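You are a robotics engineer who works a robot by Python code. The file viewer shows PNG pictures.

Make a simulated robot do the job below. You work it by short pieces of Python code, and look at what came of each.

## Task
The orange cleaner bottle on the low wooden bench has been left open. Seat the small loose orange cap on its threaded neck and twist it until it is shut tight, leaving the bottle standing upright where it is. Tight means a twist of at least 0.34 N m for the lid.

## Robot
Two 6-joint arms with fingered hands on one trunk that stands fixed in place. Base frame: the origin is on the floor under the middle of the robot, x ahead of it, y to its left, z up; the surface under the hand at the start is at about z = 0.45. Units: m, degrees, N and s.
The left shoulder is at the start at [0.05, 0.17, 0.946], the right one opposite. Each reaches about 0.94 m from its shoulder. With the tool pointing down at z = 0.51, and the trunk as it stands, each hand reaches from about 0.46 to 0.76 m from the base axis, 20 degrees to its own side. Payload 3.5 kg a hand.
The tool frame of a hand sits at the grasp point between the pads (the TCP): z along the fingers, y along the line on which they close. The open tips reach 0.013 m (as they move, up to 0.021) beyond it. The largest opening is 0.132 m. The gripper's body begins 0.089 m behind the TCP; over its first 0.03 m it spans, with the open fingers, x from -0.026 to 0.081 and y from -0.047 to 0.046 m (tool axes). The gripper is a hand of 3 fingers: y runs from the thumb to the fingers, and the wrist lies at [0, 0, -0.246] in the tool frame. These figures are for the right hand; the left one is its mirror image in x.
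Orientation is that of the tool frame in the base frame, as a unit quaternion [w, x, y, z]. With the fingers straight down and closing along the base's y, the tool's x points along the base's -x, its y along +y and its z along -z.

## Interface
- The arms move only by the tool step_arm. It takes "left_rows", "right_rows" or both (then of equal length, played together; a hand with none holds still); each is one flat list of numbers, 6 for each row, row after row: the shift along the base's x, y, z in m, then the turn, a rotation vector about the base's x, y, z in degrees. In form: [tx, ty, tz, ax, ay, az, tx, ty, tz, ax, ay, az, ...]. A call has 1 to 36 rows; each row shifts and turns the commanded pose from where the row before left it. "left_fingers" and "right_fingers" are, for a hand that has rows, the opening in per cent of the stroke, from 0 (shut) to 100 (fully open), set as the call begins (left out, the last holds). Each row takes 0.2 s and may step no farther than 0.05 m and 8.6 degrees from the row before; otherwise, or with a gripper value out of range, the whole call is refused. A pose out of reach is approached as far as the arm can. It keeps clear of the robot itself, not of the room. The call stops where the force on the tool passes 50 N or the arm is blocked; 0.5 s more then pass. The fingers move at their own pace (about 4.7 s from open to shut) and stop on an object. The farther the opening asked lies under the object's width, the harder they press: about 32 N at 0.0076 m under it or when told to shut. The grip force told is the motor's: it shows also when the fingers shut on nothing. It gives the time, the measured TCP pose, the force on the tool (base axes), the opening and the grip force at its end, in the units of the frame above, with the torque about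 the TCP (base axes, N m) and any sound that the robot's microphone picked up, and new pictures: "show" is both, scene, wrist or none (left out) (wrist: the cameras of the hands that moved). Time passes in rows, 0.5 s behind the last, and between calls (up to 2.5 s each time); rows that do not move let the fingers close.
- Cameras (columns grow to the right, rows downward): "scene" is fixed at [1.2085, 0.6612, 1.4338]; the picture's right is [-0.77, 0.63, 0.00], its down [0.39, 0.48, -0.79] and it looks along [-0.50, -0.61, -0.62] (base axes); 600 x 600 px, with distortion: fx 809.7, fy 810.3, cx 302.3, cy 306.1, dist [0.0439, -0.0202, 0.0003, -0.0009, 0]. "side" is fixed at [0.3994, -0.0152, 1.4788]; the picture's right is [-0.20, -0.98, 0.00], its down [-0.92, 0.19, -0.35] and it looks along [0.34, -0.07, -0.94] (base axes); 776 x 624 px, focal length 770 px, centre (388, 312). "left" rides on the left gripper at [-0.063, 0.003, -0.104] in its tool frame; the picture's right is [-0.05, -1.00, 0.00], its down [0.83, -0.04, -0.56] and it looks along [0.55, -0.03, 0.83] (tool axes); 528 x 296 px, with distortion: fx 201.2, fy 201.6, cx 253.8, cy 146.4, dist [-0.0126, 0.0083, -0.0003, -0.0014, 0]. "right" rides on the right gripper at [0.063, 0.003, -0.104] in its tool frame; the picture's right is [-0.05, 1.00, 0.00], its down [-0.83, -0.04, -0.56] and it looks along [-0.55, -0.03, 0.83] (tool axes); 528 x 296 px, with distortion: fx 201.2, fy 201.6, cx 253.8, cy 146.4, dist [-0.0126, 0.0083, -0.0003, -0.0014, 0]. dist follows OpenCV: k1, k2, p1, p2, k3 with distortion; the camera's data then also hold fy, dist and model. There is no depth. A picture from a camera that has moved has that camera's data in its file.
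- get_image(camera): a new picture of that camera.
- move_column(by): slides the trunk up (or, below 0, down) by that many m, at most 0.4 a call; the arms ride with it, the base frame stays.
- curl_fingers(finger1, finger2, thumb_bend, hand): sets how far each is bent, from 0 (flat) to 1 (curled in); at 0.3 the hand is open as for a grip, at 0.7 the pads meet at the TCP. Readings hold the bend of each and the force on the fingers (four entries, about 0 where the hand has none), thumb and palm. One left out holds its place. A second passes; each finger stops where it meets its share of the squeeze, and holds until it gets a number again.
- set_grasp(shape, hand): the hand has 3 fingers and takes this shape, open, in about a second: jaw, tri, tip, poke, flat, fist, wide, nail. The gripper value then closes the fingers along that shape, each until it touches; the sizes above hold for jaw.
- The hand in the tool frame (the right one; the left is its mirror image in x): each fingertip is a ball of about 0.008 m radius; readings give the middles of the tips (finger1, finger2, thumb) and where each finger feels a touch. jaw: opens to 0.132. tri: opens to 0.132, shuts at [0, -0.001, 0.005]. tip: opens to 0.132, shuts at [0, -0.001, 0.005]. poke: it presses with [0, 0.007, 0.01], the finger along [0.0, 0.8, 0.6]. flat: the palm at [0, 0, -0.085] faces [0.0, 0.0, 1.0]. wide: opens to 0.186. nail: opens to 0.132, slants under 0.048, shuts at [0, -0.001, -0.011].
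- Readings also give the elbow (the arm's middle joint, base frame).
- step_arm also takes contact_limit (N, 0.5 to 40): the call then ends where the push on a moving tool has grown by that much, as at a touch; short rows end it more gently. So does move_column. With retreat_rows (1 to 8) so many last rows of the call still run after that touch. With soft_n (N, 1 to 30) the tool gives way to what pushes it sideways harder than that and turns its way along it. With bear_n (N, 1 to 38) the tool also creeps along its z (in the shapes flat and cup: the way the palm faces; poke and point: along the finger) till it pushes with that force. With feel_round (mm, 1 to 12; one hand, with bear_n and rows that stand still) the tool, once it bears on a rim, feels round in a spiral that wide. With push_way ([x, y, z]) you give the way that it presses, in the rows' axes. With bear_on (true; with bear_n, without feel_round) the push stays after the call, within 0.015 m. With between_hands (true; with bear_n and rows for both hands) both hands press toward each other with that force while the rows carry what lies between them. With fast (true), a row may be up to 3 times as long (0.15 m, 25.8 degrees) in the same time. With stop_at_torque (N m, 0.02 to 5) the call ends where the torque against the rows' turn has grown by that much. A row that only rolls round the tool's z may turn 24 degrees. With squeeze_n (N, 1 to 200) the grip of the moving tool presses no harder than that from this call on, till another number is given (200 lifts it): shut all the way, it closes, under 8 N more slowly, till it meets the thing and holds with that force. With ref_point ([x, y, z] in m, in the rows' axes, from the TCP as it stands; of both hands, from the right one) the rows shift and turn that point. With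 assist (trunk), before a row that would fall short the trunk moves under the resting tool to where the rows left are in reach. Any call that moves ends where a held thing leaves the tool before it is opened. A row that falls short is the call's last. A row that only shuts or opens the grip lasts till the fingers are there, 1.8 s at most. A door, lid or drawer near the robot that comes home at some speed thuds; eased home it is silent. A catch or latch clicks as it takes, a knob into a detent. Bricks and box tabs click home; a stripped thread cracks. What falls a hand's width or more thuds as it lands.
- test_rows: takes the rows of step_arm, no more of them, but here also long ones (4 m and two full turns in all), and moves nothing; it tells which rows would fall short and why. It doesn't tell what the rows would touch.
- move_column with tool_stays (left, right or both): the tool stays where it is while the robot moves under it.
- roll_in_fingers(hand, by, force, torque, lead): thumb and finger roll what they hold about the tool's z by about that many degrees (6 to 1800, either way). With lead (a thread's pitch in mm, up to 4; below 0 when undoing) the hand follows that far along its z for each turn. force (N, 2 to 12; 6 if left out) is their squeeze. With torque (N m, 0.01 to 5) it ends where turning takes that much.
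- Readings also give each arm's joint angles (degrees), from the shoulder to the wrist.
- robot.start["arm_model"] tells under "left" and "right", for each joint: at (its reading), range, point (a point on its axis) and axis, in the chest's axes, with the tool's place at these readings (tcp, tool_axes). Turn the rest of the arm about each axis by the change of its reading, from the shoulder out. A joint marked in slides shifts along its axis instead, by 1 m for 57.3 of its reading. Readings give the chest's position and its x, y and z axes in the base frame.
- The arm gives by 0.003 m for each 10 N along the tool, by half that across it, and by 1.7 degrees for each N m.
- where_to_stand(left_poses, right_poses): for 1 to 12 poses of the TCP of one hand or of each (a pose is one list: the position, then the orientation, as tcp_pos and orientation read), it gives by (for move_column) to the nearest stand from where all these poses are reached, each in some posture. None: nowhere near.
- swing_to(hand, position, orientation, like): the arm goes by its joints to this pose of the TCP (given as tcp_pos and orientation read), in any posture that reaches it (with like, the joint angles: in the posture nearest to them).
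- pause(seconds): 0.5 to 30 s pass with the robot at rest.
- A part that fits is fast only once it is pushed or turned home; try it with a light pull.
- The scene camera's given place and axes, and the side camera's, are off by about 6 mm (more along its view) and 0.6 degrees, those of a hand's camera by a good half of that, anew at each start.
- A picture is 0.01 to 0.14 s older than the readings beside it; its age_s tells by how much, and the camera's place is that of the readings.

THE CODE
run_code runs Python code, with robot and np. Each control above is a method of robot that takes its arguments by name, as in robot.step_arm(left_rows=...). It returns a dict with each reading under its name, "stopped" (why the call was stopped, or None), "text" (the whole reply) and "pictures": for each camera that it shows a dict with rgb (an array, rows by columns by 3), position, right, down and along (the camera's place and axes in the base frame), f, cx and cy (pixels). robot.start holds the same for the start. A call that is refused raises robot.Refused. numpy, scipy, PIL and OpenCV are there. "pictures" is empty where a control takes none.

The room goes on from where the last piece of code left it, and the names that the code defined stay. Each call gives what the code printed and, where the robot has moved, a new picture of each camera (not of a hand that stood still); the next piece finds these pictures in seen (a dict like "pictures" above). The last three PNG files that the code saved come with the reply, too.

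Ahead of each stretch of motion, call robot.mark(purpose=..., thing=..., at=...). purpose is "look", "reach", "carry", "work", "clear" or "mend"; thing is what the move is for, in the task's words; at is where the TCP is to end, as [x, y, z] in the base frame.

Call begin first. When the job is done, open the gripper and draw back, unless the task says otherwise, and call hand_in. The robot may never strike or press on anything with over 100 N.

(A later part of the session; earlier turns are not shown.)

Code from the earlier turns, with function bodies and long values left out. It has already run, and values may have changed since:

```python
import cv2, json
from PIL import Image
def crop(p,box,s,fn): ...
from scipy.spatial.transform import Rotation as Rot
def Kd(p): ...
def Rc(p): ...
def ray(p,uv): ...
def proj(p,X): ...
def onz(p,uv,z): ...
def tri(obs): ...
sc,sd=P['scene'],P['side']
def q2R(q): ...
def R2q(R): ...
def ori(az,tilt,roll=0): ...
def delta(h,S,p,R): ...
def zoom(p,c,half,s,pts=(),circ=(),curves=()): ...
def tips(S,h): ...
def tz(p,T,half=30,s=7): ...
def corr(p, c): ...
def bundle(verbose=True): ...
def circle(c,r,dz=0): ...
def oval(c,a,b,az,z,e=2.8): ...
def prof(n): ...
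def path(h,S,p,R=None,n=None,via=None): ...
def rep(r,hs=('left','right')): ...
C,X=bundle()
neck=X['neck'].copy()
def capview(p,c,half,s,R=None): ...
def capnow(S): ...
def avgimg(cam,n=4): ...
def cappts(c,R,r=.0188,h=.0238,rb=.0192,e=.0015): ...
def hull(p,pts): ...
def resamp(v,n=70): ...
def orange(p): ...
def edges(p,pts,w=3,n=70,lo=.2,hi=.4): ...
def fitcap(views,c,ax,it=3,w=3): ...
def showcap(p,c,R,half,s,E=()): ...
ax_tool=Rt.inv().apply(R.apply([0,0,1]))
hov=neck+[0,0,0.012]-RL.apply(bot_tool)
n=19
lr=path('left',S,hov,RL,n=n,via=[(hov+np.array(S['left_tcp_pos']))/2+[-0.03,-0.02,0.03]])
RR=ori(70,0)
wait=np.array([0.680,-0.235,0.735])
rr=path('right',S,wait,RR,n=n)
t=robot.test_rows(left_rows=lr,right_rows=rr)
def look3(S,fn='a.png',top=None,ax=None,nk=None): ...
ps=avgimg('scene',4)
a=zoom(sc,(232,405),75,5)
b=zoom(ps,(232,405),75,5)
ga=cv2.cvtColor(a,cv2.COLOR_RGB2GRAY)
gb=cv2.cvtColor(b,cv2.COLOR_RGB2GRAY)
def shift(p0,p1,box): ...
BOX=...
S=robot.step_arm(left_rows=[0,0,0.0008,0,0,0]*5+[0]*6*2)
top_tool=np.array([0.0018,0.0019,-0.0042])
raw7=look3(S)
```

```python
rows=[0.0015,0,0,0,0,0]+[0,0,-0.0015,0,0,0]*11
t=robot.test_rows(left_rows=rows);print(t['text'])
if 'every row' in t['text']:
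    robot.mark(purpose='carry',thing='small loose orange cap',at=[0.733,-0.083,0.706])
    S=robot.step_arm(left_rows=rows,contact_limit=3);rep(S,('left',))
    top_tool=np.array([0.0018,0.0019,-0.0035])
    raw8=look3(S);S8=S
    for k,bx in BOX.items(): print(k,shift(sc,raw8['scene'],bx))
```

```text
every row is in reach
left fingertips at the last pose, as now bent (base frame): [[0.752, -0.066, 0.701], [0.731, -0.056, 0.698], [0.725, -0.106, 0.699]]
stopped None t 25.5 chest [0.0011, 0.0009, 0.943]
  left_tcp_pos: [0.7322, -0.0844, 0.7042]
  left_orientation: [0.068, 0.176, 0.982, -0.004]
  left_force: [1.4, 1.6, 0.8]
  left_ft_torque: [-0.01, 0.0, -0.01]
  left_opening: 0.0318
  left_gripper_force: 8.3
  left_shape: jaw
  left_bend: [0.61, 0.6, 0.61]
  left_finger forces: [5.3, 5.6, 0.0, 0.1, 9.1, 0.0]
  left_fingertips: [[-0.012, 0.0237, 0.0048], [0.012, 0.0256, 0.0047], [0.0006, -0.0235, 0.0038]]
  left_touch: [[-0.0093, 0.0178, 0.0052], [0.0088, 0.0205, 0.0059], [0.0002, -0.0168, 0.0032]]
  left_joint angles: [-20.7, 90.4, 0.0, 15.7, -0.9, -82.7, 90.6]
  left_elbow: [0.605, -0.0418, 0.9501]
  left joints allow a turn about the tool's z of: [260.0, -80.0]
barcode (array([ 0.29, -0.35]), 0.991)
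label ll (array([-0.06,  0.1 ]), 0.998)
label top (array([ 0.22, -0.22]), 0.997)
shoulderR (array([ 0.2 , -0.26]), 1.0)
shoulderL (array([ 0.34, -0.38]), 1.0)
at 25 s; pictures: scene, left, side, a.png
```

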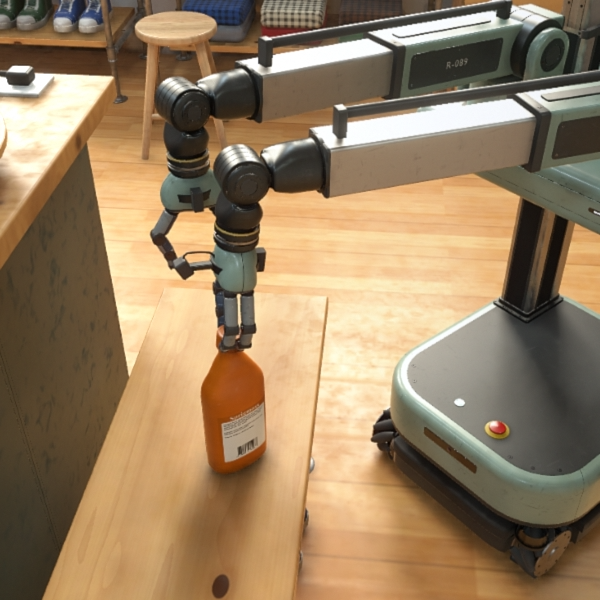

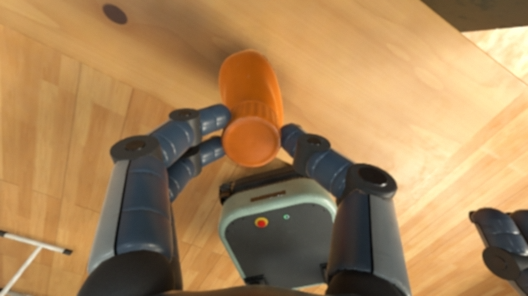

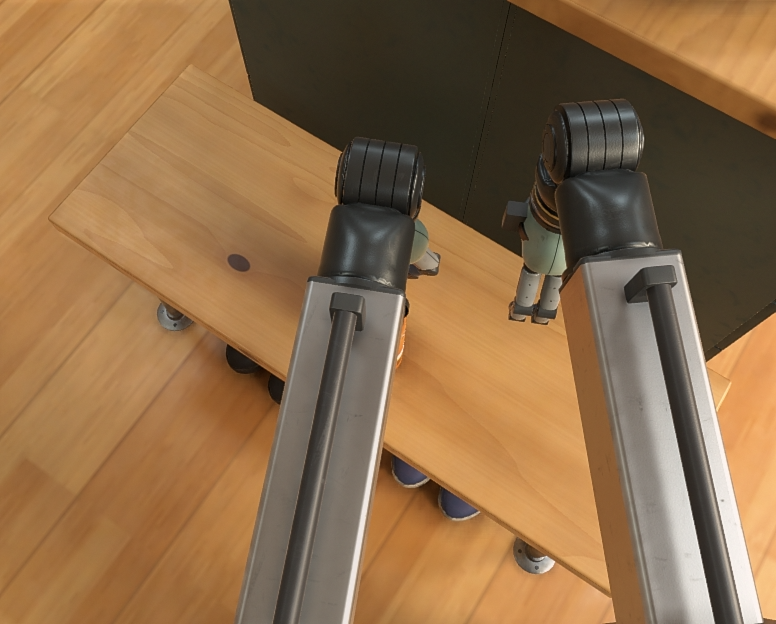

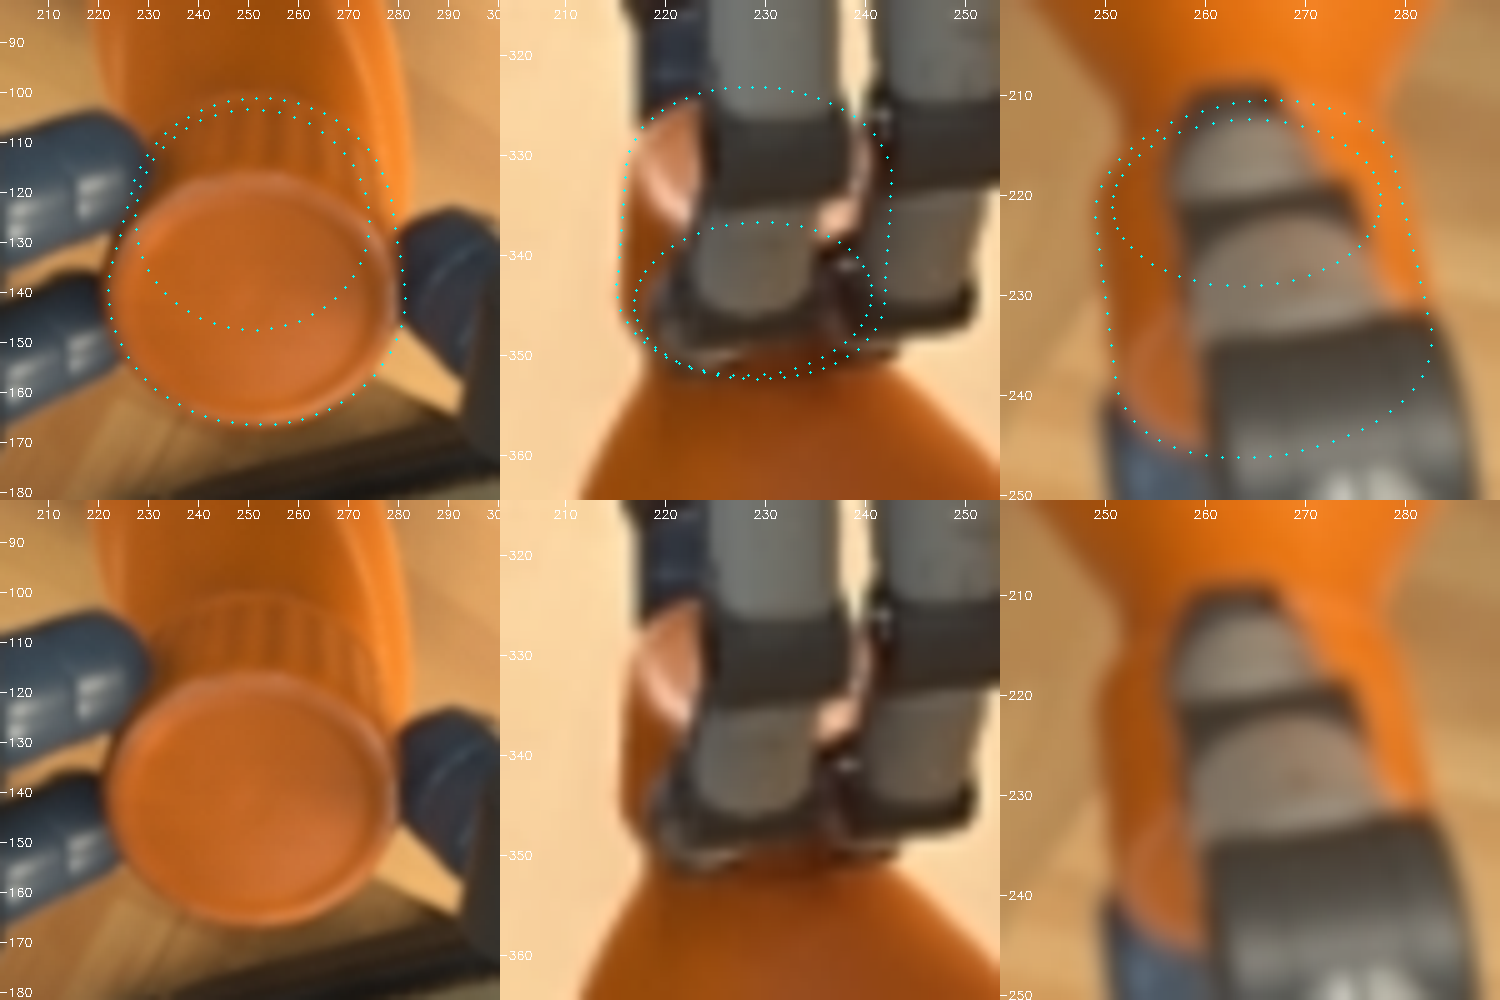

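```python
robot.mark(purpose='carry',thing='small loose orange cap',at=[0.7325,-0.084,0.701])
S=robot.step_arm(left_rows=[0.0002,0.0005,-0.0005,0,0,0]+[0,0,-0.0005,0,0,0]*9,contact_limit=3);rep(S,('left',))
raw9=look3(S);S9=S
for k,bx in BOX.items(): print(k,shift(sc,raw9['scene'],bx))
```

```text
stopped stopped in row 9 (left hand): the force on the tool changed by as much as was asked; the commanded pose now lies on the row's line, as far along as the tool got t 27.8 chest [0.0011, 0.0009, 0.943]
  left_tcp_pos: [0.7319, -0.0826, 0.7032]
  left_orientation: [0.067, 0.176, 0.982, -0.005]
  left_force: [1.1, -0.4, 0.3]
  left_ft_torque: [0.02, -0.03, -0.04]
  left_opening: 0.0331
  left_gripper_force: 12.2
  left_shape: jaw
  left_bend: [0.61, 0.6, 0.6]
  left_finger forces: [6.0, 5.7, 0.1, 0.1, 10.5, 0.0]
  left_fingertips: [[-0.012, 0.0237, 0.0048], [0.012, 0.0256, 0.0047], [0.0006, -0.0235, 0.0038]]
  left_touch: [[-0.01, 0.0182, 0.005], [0.0089, 0.0195, 0.0056], [0.0004, -0.0171, 0.0036]]
  left_joint angles: [-20.6, 90.3, 0.0, 15.7, -0.9, -82.6, 90.5]
  left_elbow: [0.6046, -0.0399, 0.9472]
  left joints allow a turn about the tool's z of: [260.0, -80.0]
  stopped in row 9 (left hand): the force on the tool changed by as much as was asked; the commanded pose now lies on the row's line, as far along as the tool got
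barcode (array([ 0.31, -0.33]), 0.984)
label ll (array([-0.05,  0.11]), 0.998)
label top (array([ 0.36, -0.01]), 0.997)
shoulderR (array([ 0.39, -0.11]), 1.0)
shoulderL (array([ 0.57, -0.31]), 0.999)
at 28 s; pictures: scene, side, a.png
```

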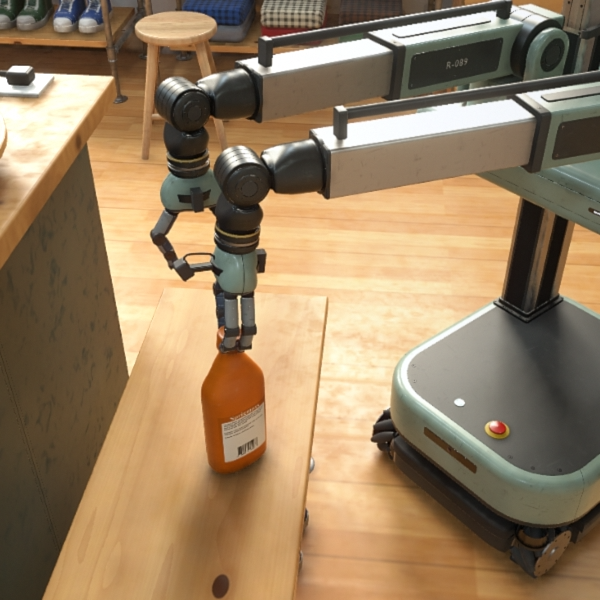

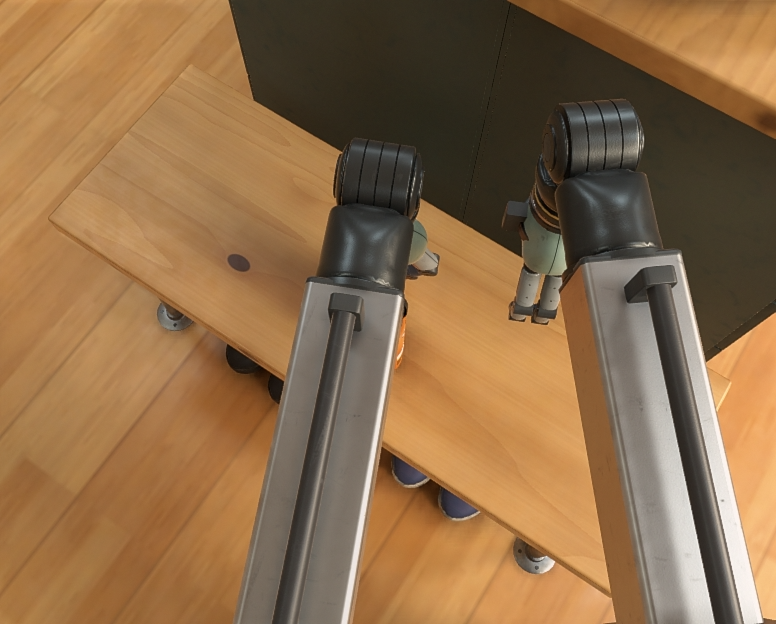

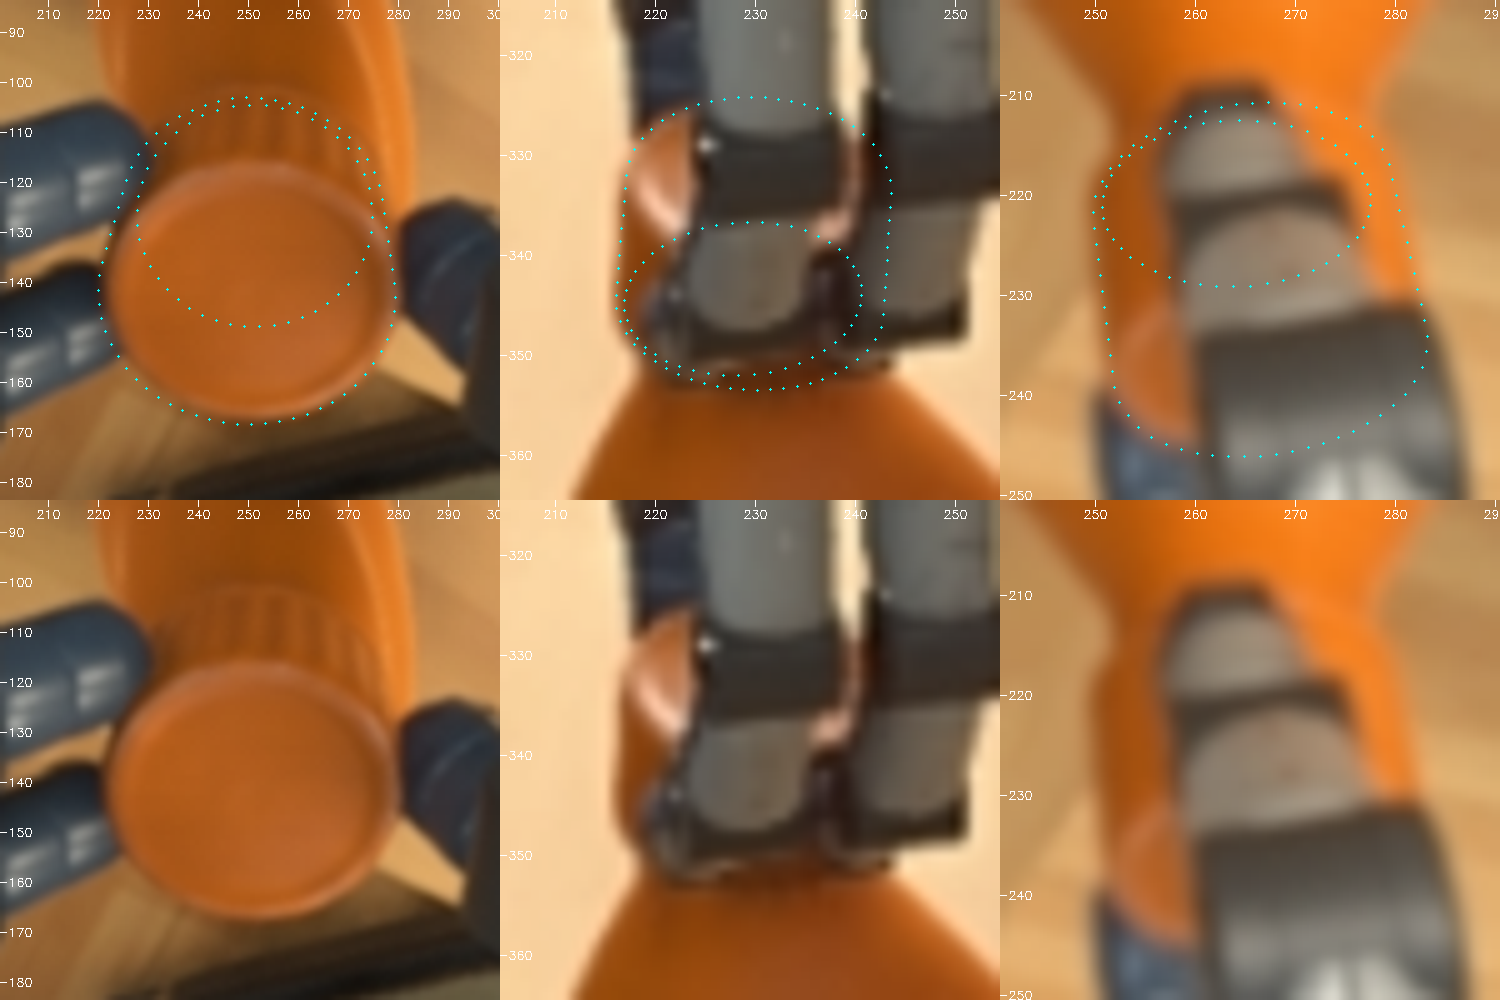

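```python
scc,sdc=corr(sc,C['scene']),corr(sd,C['side'])
az=-8
bb=[oval(neck,.048,.0305,az,.456,2.6),oval(neck,.048,.0305,az,.612,2.6)]
vs=[scc,sdc,corr(raw7['left'],C['left']),corr(raw7['right'],C['right'])]
zz=[zoom(p,proj(p,neck-[0,0,.11])[0],h,s,curves=[proj(p,c) for c in bb]) for p,h,s in zip(vs,(75,75,50,50),(4,4,6,6))]
Image.fromarray(np.vstack([np.hstack(zz[:2]),np.hstack(zz[2:])])).save('b.png')
RH=ori(az,73);hold=np.array([neck[0],neck[1],0.555])-RH.apply([0,0,0.0045])
lr=[0.0]*18+path('left',S,hold,RH,n=22,via=[[0.685,-0.072,0.70],[0.69,-0.077,0.60]])
print(hold,robot.test_rows(left_rows=lr)['text'])
surf=[]
for z in np.arange(.45,.71,.004):
    a=np.interp(z,[.45,.625,.64,.678,.71],[.048,.048,.042,.018,.019]);b=np.interp(z,[.45,.625,.678,.71],[.031,.031,.018,.019]);surf.append(oval(neck,a,b,az,z,2.6 if z<.66 else 2))
surf=np.vstack(surf)
p=np.array(S['left_tcp_pos']);R=q2R(S['left_orientation'])
for i,r in enumerate(np.reshape(lr,(-1,6))):
    p=p+r[:3];R=Rot.from_rotvec(r[3:],degrees=True)*R;w=min(.033+.028*.2*(i+1),.099)/2+.008
    parts={'cam':([-.066,0,-.106],.022),'palm':([-.015,0,-.1],.02),'f1':([-.012,w,.005],.008),'f2':([.012,w,.005],.008),'th':([0,-w,.005],.008)}
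    print(i,p,{k:round(float(np.linalg.norm(surf-(p+R.apply(v)),axis=1).min()-rad),3) for k,(v,rad) in parts.items()})
```

```text
[ 0.7292 -0.0813  0.5563] left hand would fall short: row 20, 21, 22, 23 (row 20: joint 6 at its end (1 is at the shoulder); short by 0.011 m and 4.0 degrees; another posture of the arm reaches the last pose; with assist the robot looks for a place from which the rows are in reach)
left fingertips at the last pose, as now bent (base frame): [[0.742, -0.06, 0.565], [0.735, -0.057, 0.542], [0.731, -0.106, 0.554]]
0 [ 0.7319 -0.0826  0.7032] {'cam': 0.093, 'palm': 0.08, 'f1': 0.002, 'f2': 0.002, 'th': 0.002}
1 [ 0.7319 -0.0826  0.7032] {'cam': 0.093, 'palm': 0.08, 'f1': 0.005, 'f2': 0.005, 'th': 0.005}
2 [ 0.7319 -0.0826  0.7032] {'cam': 0.093, 'palm': 0.08, 'f1': 0.007, 'f2': 0.008, 'th': 0.007}
3 [ 0.7312 -0.0824  0.7031] {'cam': 0.093, 'palm': 0.08, 'f1': 0.009, 'f2': 0.01, 'th': 0.01}
4 [ 0.7291 -0.082   0.7029] {'cam': 0.093, 'palm': 0.079, 'f1': 0.011, 'f2': 0.013, 'th': 0.014}
5 [ 0.7259 -0.0813  0.7022] {'cam': 0.092, 'palm': 0.077, 'f1': 0.013, 'f2': 0.017, 'th': 0.017}
6 [ 0.7217 -0.0804  0.7007] {'cam': 0.091, 'palm': 0.076, 'f1': 0.015, 'f2': 0.021, 'th': 0.021}
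7 [ 0.717  -0.0794  0.698 ] {'cam': 0.09, 'palm': 0.073, 'f1': 0.017, 'f2': 0.025, 'th': 0.026}
8 [ 0.7122 -0.0784  0.6937] {'cam': 0.088, 'palm': 0.07, 'f1': 0.021, 'f2': 0.03, 'th': 0.03}
9 [ 0.7076 -0.0776  0.6875] {'cam': 0.083, 'palm': 0.066, 'f1': 0.024, 'f2': 0.033, 'th': 0.033}
10 [ 0.7036 -0.0769  0.6794] {'cam': 0.076, 'palm': 0.062, 'f1': 0.028, 'f2': 0.033, 'th': 0.033}
11 [ 0.7006 -0.0765  0.6694] {'cam': 0.067, 'palm': 0.058, 'f1': 0.029, 'f2': 0.032, 'th': 0.032}
12 [ 0.6988 -0.0763  0.6578] {'cam': 0.058, 'palm': 0.055, 'f1': 0.026, 'f2': 0.029, 'th': 0.029}
13 [ 0.6983 -0.0764  0.6449] {'cam': 0.05, 'palm': 0.054, 'f1': 0.024, 'f2': 0.026, 'th': 0.025}
14 [ 0.699  -0.0767  0.6315] {'cam': 0.043, 'palm': 0.056, 'f1': 0.021, 'f2': 0.023, 'th': 0.023}
15 [ 0.701  -0.0771  0.6181] {'cam': 0.039, 'palm': 0.057, 'f1': 0.018, 'f2': 0.023, 'th': 0.022}
16 [ 0.704  -0.0777  0.6052] {'cam': 0.038, 'palm': 0.05, 'f1': 0.018, 'f2': 0.021, 'th': 0.021}
17 [ 0.7078 -0.0784  0.5935] {'cam': 0.04, 'palm': 0.044, 'f1': 0.018, 'f2': 0.021, 'th': 0.02}
18 [ 0.7121 -0.0791  0.5832] {'cam': 0.041, 'palm': 0.038, 'f1': 0.018, 'f2': 0.02, 'th': 0.02}
19 [ 0.7164 -0.0797  0.5746] {'cam': 0.036, 'palm': 0.034, 'f1': 0.018, 'f2': 0.019, 'th': 0.019}
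20 [ 0.7205 -0.0803  0.5677] {'cam': 0.031, 'palm': 0.032, 'f1': 0.018, 'f2': 0.019, 'th': 0.019}
21 [ 0.7241 -0.0807  0.5626] {'cam': 0.027, 'palm': 0.03, 'f1': 0.018, 'f2': 0.019, 'th': 0.019}
22 [ 0.7269 -0.081   0.559 ] {'cam': 0.025, 'palm': 0.029, 'f1': 0.018, 'f2': 0.019, 'th': 0.019}
23 [ 0.7286 -0.0812  0.557 ] {'cam': 0.024, 'palm': 0.028, 'f1': 0.019, 'f2': 0.019, 'th': 0.019}
24 [ 0.7292 -0.0813  0.5563] {'cam': 0.023, 'palm': 0.028, 'f1': 0.019, 'f2': 0.019, 'th': 0.019}
at 28 s; pictures: scene, side, b.png
```

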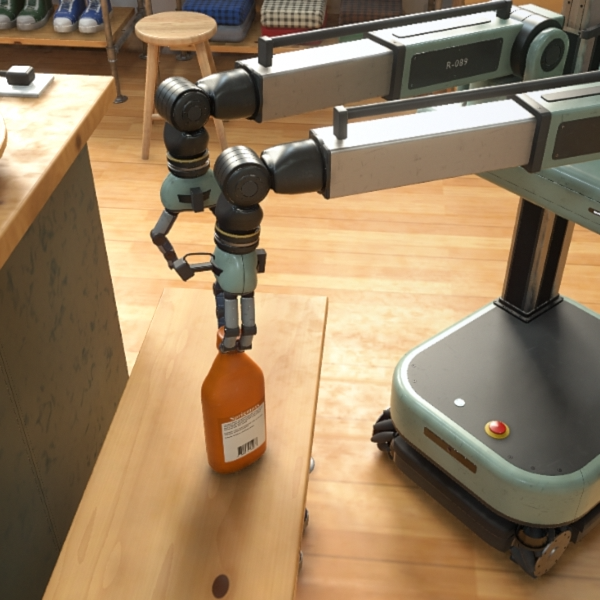

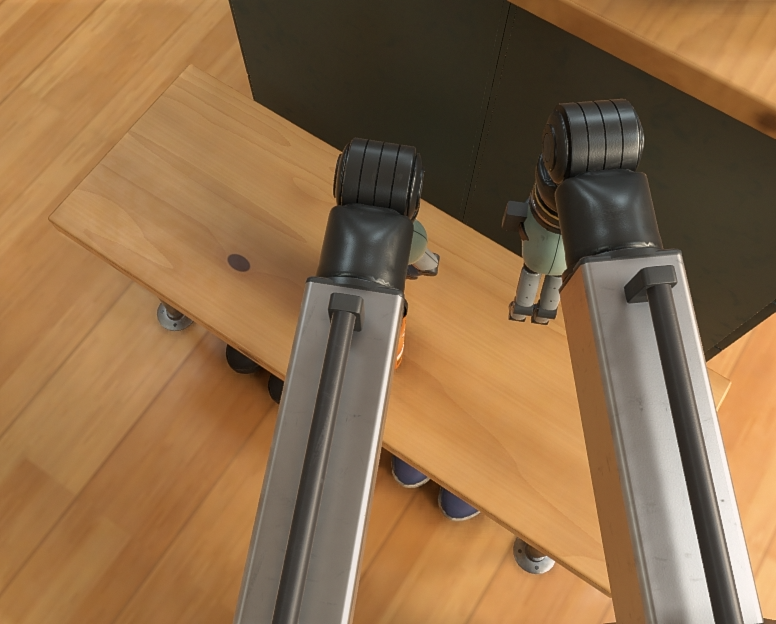

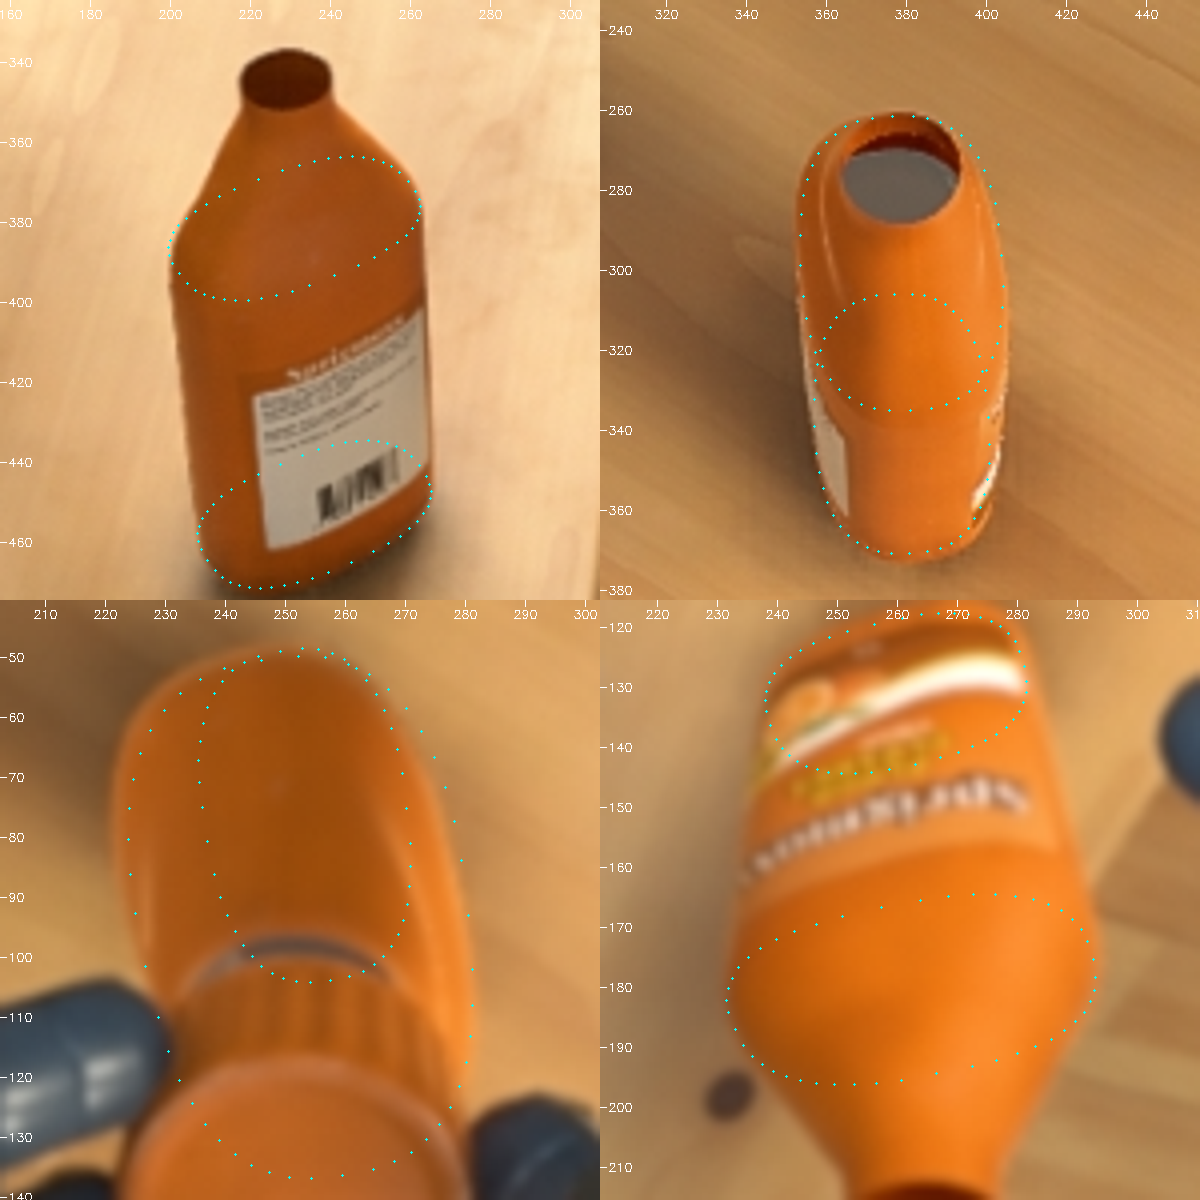

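```python
def rows_from(S,h,poses):
    p=np.array(S[h+'_tcp_pos']);R=q2R(S[h+'_orientation']);out=[]
    for q,Q in poses:
        out+=list(q-p)+list((Q*R.inv()).as_rotvec(degrees=True));p,R=q,Q
    return [float(v) for v in out]
def sm(i,a,b): return (1-np.cos(np.pi*np.clip((i-a)/(b-a),0,1)))/2
def bez(c,t):
    c=[np.array(x,float) for x in c]
    while len(c)>1: c=[a*(1-t)+b*t for a,b in zip(c,c[1:])]
    return c[0]
az=-4.5;RH=ori(az,80);hold=np.array([neck[0],neck[1],0.565])-RH.apply([0,-0.0003,0.0045])
p0=np.array(S['left_tcp_pos']);Rs=q2R(S['left_orientation']);dR=(Rs*ori(-20.4,7.7).inv()).as_rotvec()
u=np.array([np.cos(np.radians(-20.4)),np.sin(np.radians(-20.4)),0])
ctrl=[p0,p0-0.045*u,hold-0.04*u+[0,0,.03],hold]
poses=[(bez(ctrl,sm(i,0,22)),Rot.from_rotvec(dR*(1-sm(i,0,6)))*ori(-20.4+(az+20.4)*sm(i,13,24),7.7+72.3*sm(i,0,18))) for i in range(1,25)]
lr=[0.0]*18+rows_from(S,'left',poses)
print(hold,robot.test_rows(left_rows=lr)['text'])
surf=np.vstack([oval(neck,np.interp(z,[.45,.625,.64,.678,.71],[.049,.049,.042,.018,.019]),np.interp(z,[.45,.625,.678,.71],[.031,.031,.018,.019]),az,z,2.6 if z<.66 else 2) for z in np.arange(.45,.71,.004)])
sh=np.array([.051,.171,.944])
for i,(p,R) in enumerate(poses):
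    w=min(.033+.028*.2*(i+4),.099)/2+.008;z=R.apply([0,0,1]);a=p-.246*z-sh;L=np.linalg.norm(a);a/=L;lat=np.cross([0,0,1],a);lat/=np.linalg.norm(lat);up=np.cross(a,lat)
    parts={'cam':([-.066,0,-.106],.022),'palm':([-.015,0,-.1],.02),'f1':([-.012,w,.005],.008),'th':([0,-w,.005],.008)}
    print(i,p,round(L,3),np.degrees([z@up,z@lat]).round(1),{k:round(float(np.linalg.norm(surf-(p+R.apply(v)),axis=1).min()-rad),3) for k,(v,rad) in parts.items()})
```

```text
[ 0.7291 -0.0812  0.5658] left hand would fall short: row 23 (row 23: the arm would meet the robot's body; short by 0.004 m and 2.0 degrees; the last pose is in reach with the trunk moved by -0.05 m; with assist the robot looks for a place from which the rows are in reach)
left fingertips at the last pose, as now bent (base frame): [[0.739, -0.06, 0.575], [0.735, -0.057, 0.552], [0.732, -0.106, 0.564]]
0 [ 0.7313 -0.0824  0.7032] 0.691 [-56.7   0.8] {'cam': 0.093, 'palm': 0.08, 'f1': 0.01, 'th': 0.01}
1 [ 0.7294 -0.0817  0.7031] 0.682 [-56.5   0.6] {'cam': 0.093, 'palm': 0.079, 'f1': 0.012, 'th': 0.013}
2 [ 0.7265 -0.0806  0.7026] 0.667 [-55.9   0.4] {'cam': 0.093, 'palm': 0.078, 'f1': 0.014, 'th': 0.016}
3 [ 0.7227 -0.0792  0.7013] 0.648 [-54.9   0.2] {'cam': 0.094, 'palm': 0.076, 'f1': 0.016, 'th': 0.02}
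4 [ 0.7184 -0.0776  0.6987] 0.626 [-53.1   0.1] {'cam': 0.094, 'palm': 0.073, 'f1': 0.019, 'th': 0.024}
5 [ 0.714  -0.0759  0.6946] 0.601 [-50.4   0. ] {'cam': 0.091, 'palm': 0.071, 'f1': 0.023, 'th': 0.028}
6 [ 0.7097 -0.0743  0.6884] 0.576 [-46.3   0. ] {'cam': 0.085, 'palm': 0.068, 'f1': 0.026, 'th': 0.032}
7 [ 0.706  -0.0729  0.6803] 0.553 [-40.7   0. ] {'cam': 0.079, 'palm': 0.066, 'f1': 0.03, 'th': 0.031}
8 [ 0.7031 -0.0718  0.6702] 0.534 [-33.5   0. ] {'cam': 0.073, 'palm': 0.065, 'f1': 0.032, 'th': 0.029}
9 [ 0.7013 -0.0711  0.6585] 0.521 [-24.8   0. ] {'cam': 0.067, 'palm': 0.067, 'f1': 0.03, 'th': 0.026}
10 [ 0.7006 -0.0708  0.6457] 0.515 [-15.3   0. ] {'cam': 0.064, 'palm': 0.071, 'f1': 0.028, 'th': 0.021}
11 [ 0.7012 -0.071   0.6325] 0.515 [-5.7  0. ] {'cam': 0.063, 'palm': 0.07, 'f1': 0.025, 'th': 0.018}
12 [ 0.7029 -0.0716  0.6195] 0.522 [3.1 0. ] {'cam': 0.065, 'palm': 0.063, 'f1': 0.022, 'th': 0.017}
13 [ 0.7056 -0.0725  0.6073] 0.532 [10.6  0.5] {'cam': 0.068, 'palm': 0.056, 'f1': 0.022, 'th': 0.016}
14 [ 0.709  -0.0738  0.5965] 0.545 [16.4  1.9] {'cam': 0.062, 'palm': 0.051, 'f1': 0.021, 'th': 0.016}
15 [ 0.7129 -0.0752  0.5873] 0.557 [20.5  4.1] {'cam': 0.055, 'palm': 0.047, 'f1': 0.02, 'th': 0.016}
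16 [ 0.717  -0.0767  0.5799] 0.568 [22.7  6.9] {'cam': 0.049, 'palm': 0.044, 'f1': 0.02, 'th': 0.016}
17 [ 0.7208 -0.0782  0.5743] 0.577 [23.3 10.1] {'cam': 0.044, 'palm': 0.04, 'f1': 0.02, 'th': 0.017}
18 [ 0.7242 -0.0794  0.5703] 0.584 [22.9 13.3] {'cam': 0.039, 'palm': 0.036, 'f1': 0.019, 'th': 0.017}
19 [ 0.7269 -0.0804  0.5677] 0.589 [22.4 16.3] {'cam': 0.035, 'palm': 0.034, 'f1': 0.019, 'th': 0.018}
20 [ 0.7285 -0.081   0.5662] 0.594 [21.8 18.9] {'cam': 0.033, 'palm': 0.032, 'f1': 0.019, 'th': 0.018}
21 [ 0.7291 -0.0812  0.5658] 0.596 [21.3 20.9] {'cam': 0.032, 'palm': 0.031, 'f1': 0.019, 'th': 0.018}
22 [ 0.7291 -0.0812  0.5658] 0.598 [20.9 22.2] {'cam': 0.032, 'palm': 0.031, 'f1': 0.019, 'th': 0.018}
23 [ 0.7291 -0.0812  0.5658] 0.598 [20.8 22.6] {'cam': 0.032, 'palm': 0.031, 'f1': 0.019, 'th': 0.018}
at 28 s; pictures: scene, side
```

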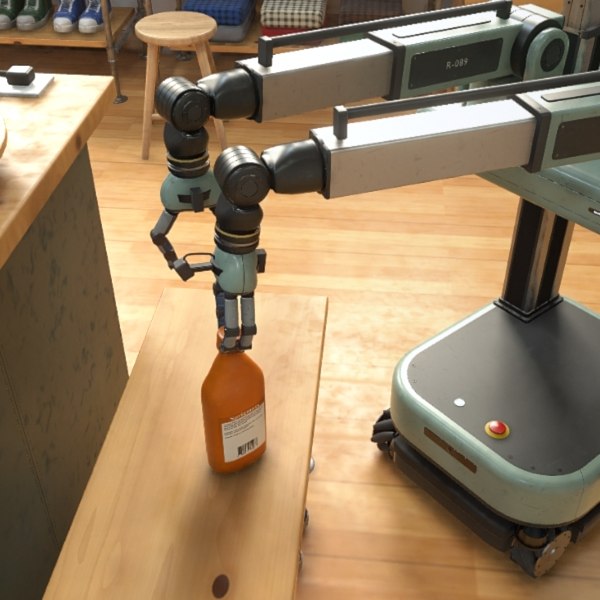

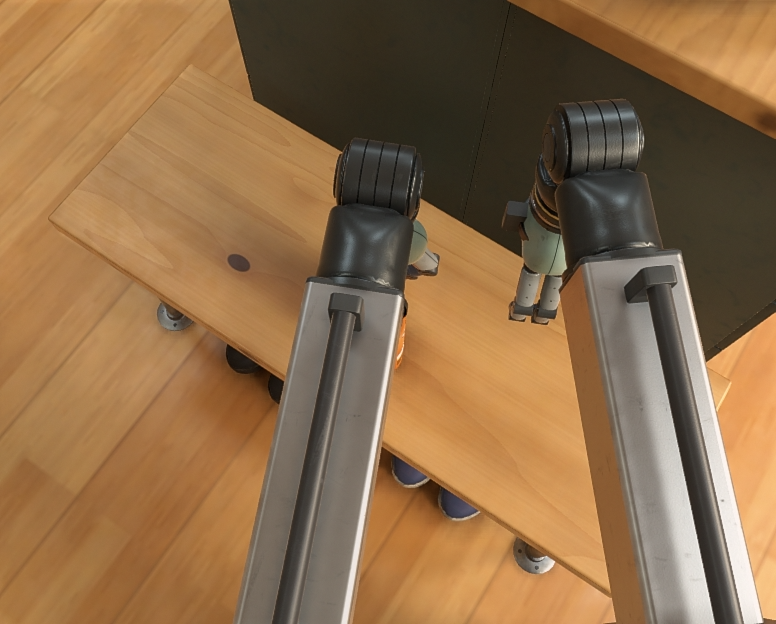

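```python
az=-5;TI=76;RH=ori(az,TI);hold=np.array([neck[0],neck[1],0.583])-RH.apply([0,-0.0003,0.0045])
ctrl=[p0,p0-0.035*u,hold-0.03*u+[0,0,.03],hold]
poses=[(bez(ctrl,sm(i,0,22)),Rot.from_rotvec(dR*(1-sm(i,0,6)))*ori(-20.4+(az+20.4)*sm(i,13,23),7.7+(TI-7.7)*sm(i,0,17))) for i in range(1,24)]
lr=[0.0]*24+rows_from(S,'left',poses)
t=robot.test_rows(left_rows=lr);print(hold,t['text'])
if 'every row' in t['text']:
    robot.mark(purpose='reach',thing='orange cleaner bottle',at=list(map(float,hold)))
    S=robot.step_arm(left_rows=lr,left_fingers=75);rep(S,('left',));print(tips(S,'left'))
    S10=S;raw10={k:avgimg(k,3) for k in('scene','side','right','left')}
    cT=np.array([neck[0],neck[1],0.7068])
    Image.fromarray(np.hstack([showcap(corr(raw10[k],C[k]),cT,Rot.identity(),25,10) for k in('scene','side','right')])).save('a.png')
```

```text
[ 0.7292 -0.0812  0.5841] every row is in reach
left fingertips at the last pose, as now bent (base frame): [[0.74, -0.059, 0.593], [0.734, -0.057, 0.57], [0.732, -0.106, 0.582]]
stopped None t 34.8 chest [0.0009, 0.0009, 0.943]
  left_tcp_pos: [0.7304, -0.0805, 0.5829]
  left_orientation: [0.618, 0.033, 0.785, -0.027]
  left_force: [-1.1, -0.3, -0.4]
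  left_ft_torque: [0.0, 0.0, -0.02]
  left_opening: 0.097
  left_gripper_force: 0.0
  left_shape: jaw
  left_bend: [0.4, 0.4, 0.41]
  left_finger forces: [0.0, 0.1, 0.1, 0.0, 0.1, 0.0]
  left_fingertips: [[-0.0123, 0.0571, 0.0048], [0.0123, 0.0576, 0.0049], [0.0001, -0.0582, 0.004]]
  left_joint angles: [-27.5, 58.8, 0.0, 9.3, 54.5, 27.1, 44.3]
  left_elbow: [0.4152, -0.0201, 0.6951]
  left joints allow a turn about the tool's z of: [210.0, -130.0]
[[ 0.7428 -0.0242  0.5936]
 [ 0.7372 -0.0233  0.5697]
 [ 0.7293 -0.1388  0.582 ]]
at 35 s; pictures: scene, left, side, a.png
```

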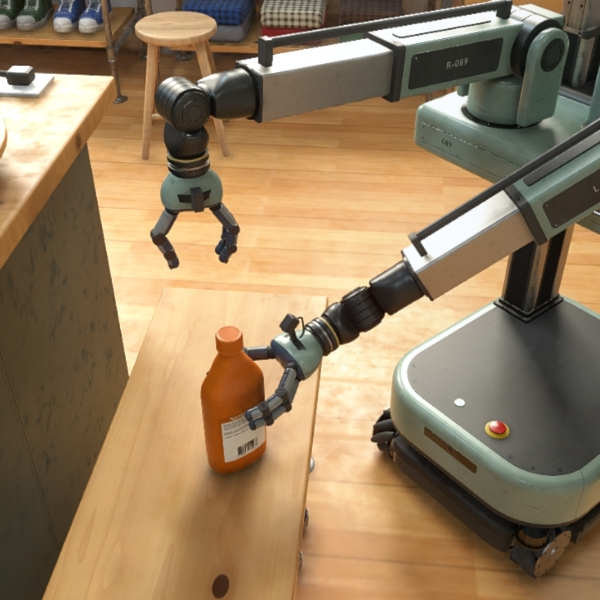

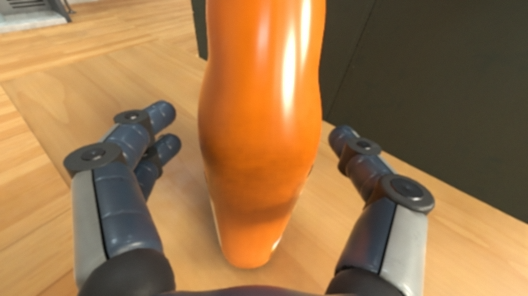

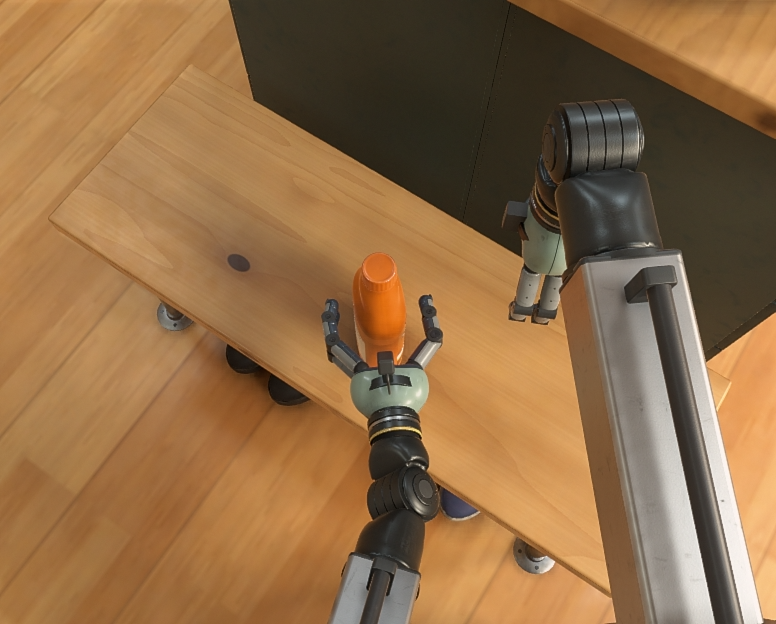

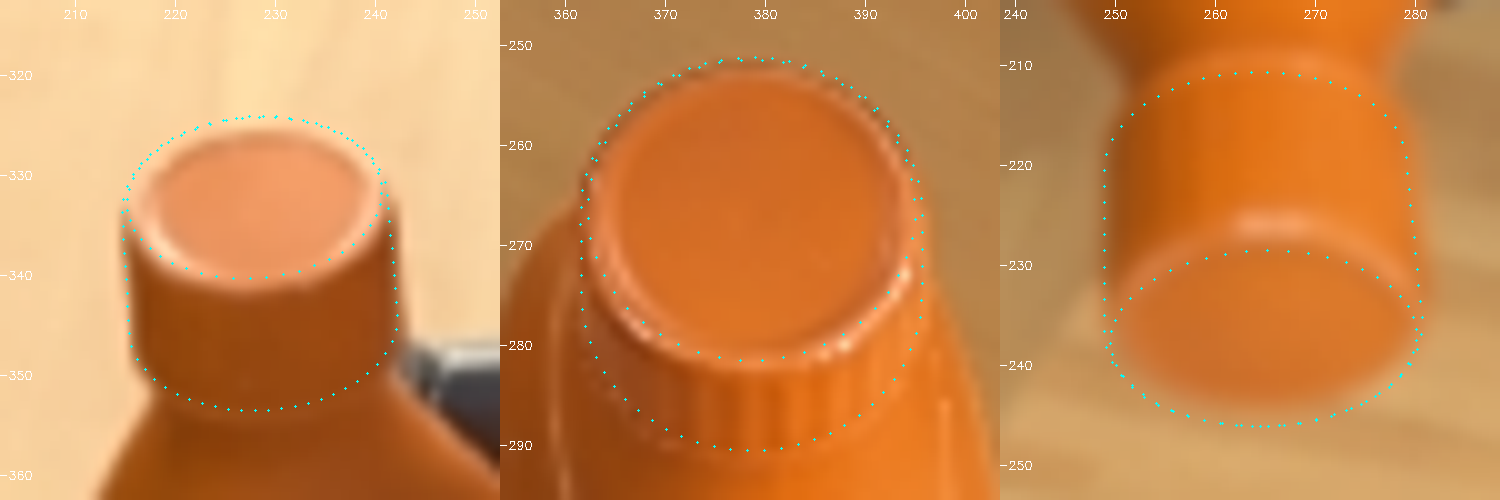

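```python
cT=np.array([0.7332,-0.0819,0.7053])
RR=ori(80,0);gr=np.array([cT[0],cT[1],0.6998])-RR.apply([0,0.0013,0])
rr=path('right',S,gr,RR,n=13,via=[[0.722,-0.13,0.742],[gr[0],gr[1],0.735]])
lr=[-0.0005,-0.001,0,0,0,0]+[0.0]*6*12
t=robot.test_rows(left_rows=lr,right_rows=rr);print(gr,t['text'])
if 'every row' in t['text']:
    robot.mark(purpose='reach',thing='small loose orange cap',at=list(map(float,gr)))
    S=robot.step_arm(left_rows=lr,right_rows=rr,left_fingers=0,squeeze_n=25);rep(S);print(tips(S,'left'),tips(S,'right'))
    S11=S;raw11={k:avgimg(k,3) for k in('scene','side','right','left')}
    Image.fromarray(np.hstack([showcap(corr(raw11[k],C[k]),cT,Rot.identity(),h,s) for k,h,s in(('scene',40,8),('right',80,4))])).save('a.png')
    for k in('barcode','label ll','shoulderL'): print(k,shift(sc,raw11['scene'],BOX[k]))
```

```text
[ 0.7345 -0.0821  0.6998] every row is in reach
left fingertips at the last pose, as now bent (base frame): [[0.742, -0.027, 0.593], [0.736, -0.026, 0.57], [0.729, -0.141, 0.582]]
right fingertips at the last pose, as now bent (base frame): [[0.696, -0.088, 0.694], [0.7, -0.065, 0.694], [0.773, -0.09, 0.695]]
stopped None t 37.8 chest [0.001, 0.0011, 0.943]
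  left_tcp_pos: [0.7276, -0.0812, 0.5824]
  left_orientation: [0.618, 0.035, 0.785, -0.028]
  left_force: [1.1, 1.8, -0.2]
  left_ft_torque: [0.05, -0.02, -0.02]
  left_opening: 0.0555
  left_gripper_force: 25.0
  left_shape: jaw
  left_bend: [0.56, 0.55, 0.51]
  left_finger forces: [12.6, 13.1, 0.0, 0.1, 23.7, 0.0]
  left_fingertips: [[-0.0118, 0.0316, 0.0048], [0.0115, 0.0332, 0.0045], [0.0004, -0.0396, 0.0039]]
  left_touch: [[-0.0109, 0.0265, 0.0041], [0.0121, 0.0277, 0.0055], [0.0001, -0.0334, 0.0035]]
  left_joint angles: [-27.7, 58.8, 0.0, 9.3, 54.9, 27.3, 44.0]
  left_elbow: [0.4164, -0.0269, 0.6942]
  right_tcp_pos: [0.7342, -0.0841, 0.6996]
  right_orientation: [-0.002, -0.644, 0.765, 0.001]
  right_force: [-0.8, -0.4, 0.1]
  right_ft_torque: [0.0, 0.01, 0.01]
  right_opening: 0.0584
  right_gripper_force: 0.1
  right_shape: jaw
  right_bend: [0.52, 0.52, 0.52]
  right_finger forces: [0.0, 0.1, 0.1, 0.1, 0.0, 0.0]
  right_fingertips: [[0.0116, 0.037, 0.0057], [-0.0121, 0.0372, 0.0051], [-0.0006, -0.0396, 0.0035]]
  right_joint angles: [-7.2, 90.3, 0.0, 15.5, 0.0, -90.6, -162.9]
  right_elbow: [0.6363, -0.0971, 0.9462]
  left joints allow a turn about the tool's z of: [210.0, -130.0]
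  right joints allow a turn about the tool's z of: [330.0, -10.0]
[[ 0.7378 -0.0504  0.5927]
 [ 0.7322 -0.0483  0.5701]
 [ 0.7277 -0.121   0.5811]] [[ 0.6957 -0.0892  0.6941]
 [ 0.6996 -0.0658  0.6946]
 [ 0.7733 -0.0903  0.6959]]
barcode (array([-0.45, -1.4 ]), 0.963)
label ll (array([-0.6 , -1.14]), 0.997)
shoulderL (array([-1.35, -3.03]), 0.999)
at 38 s; pictures: scene, right, left, side, a.png
```

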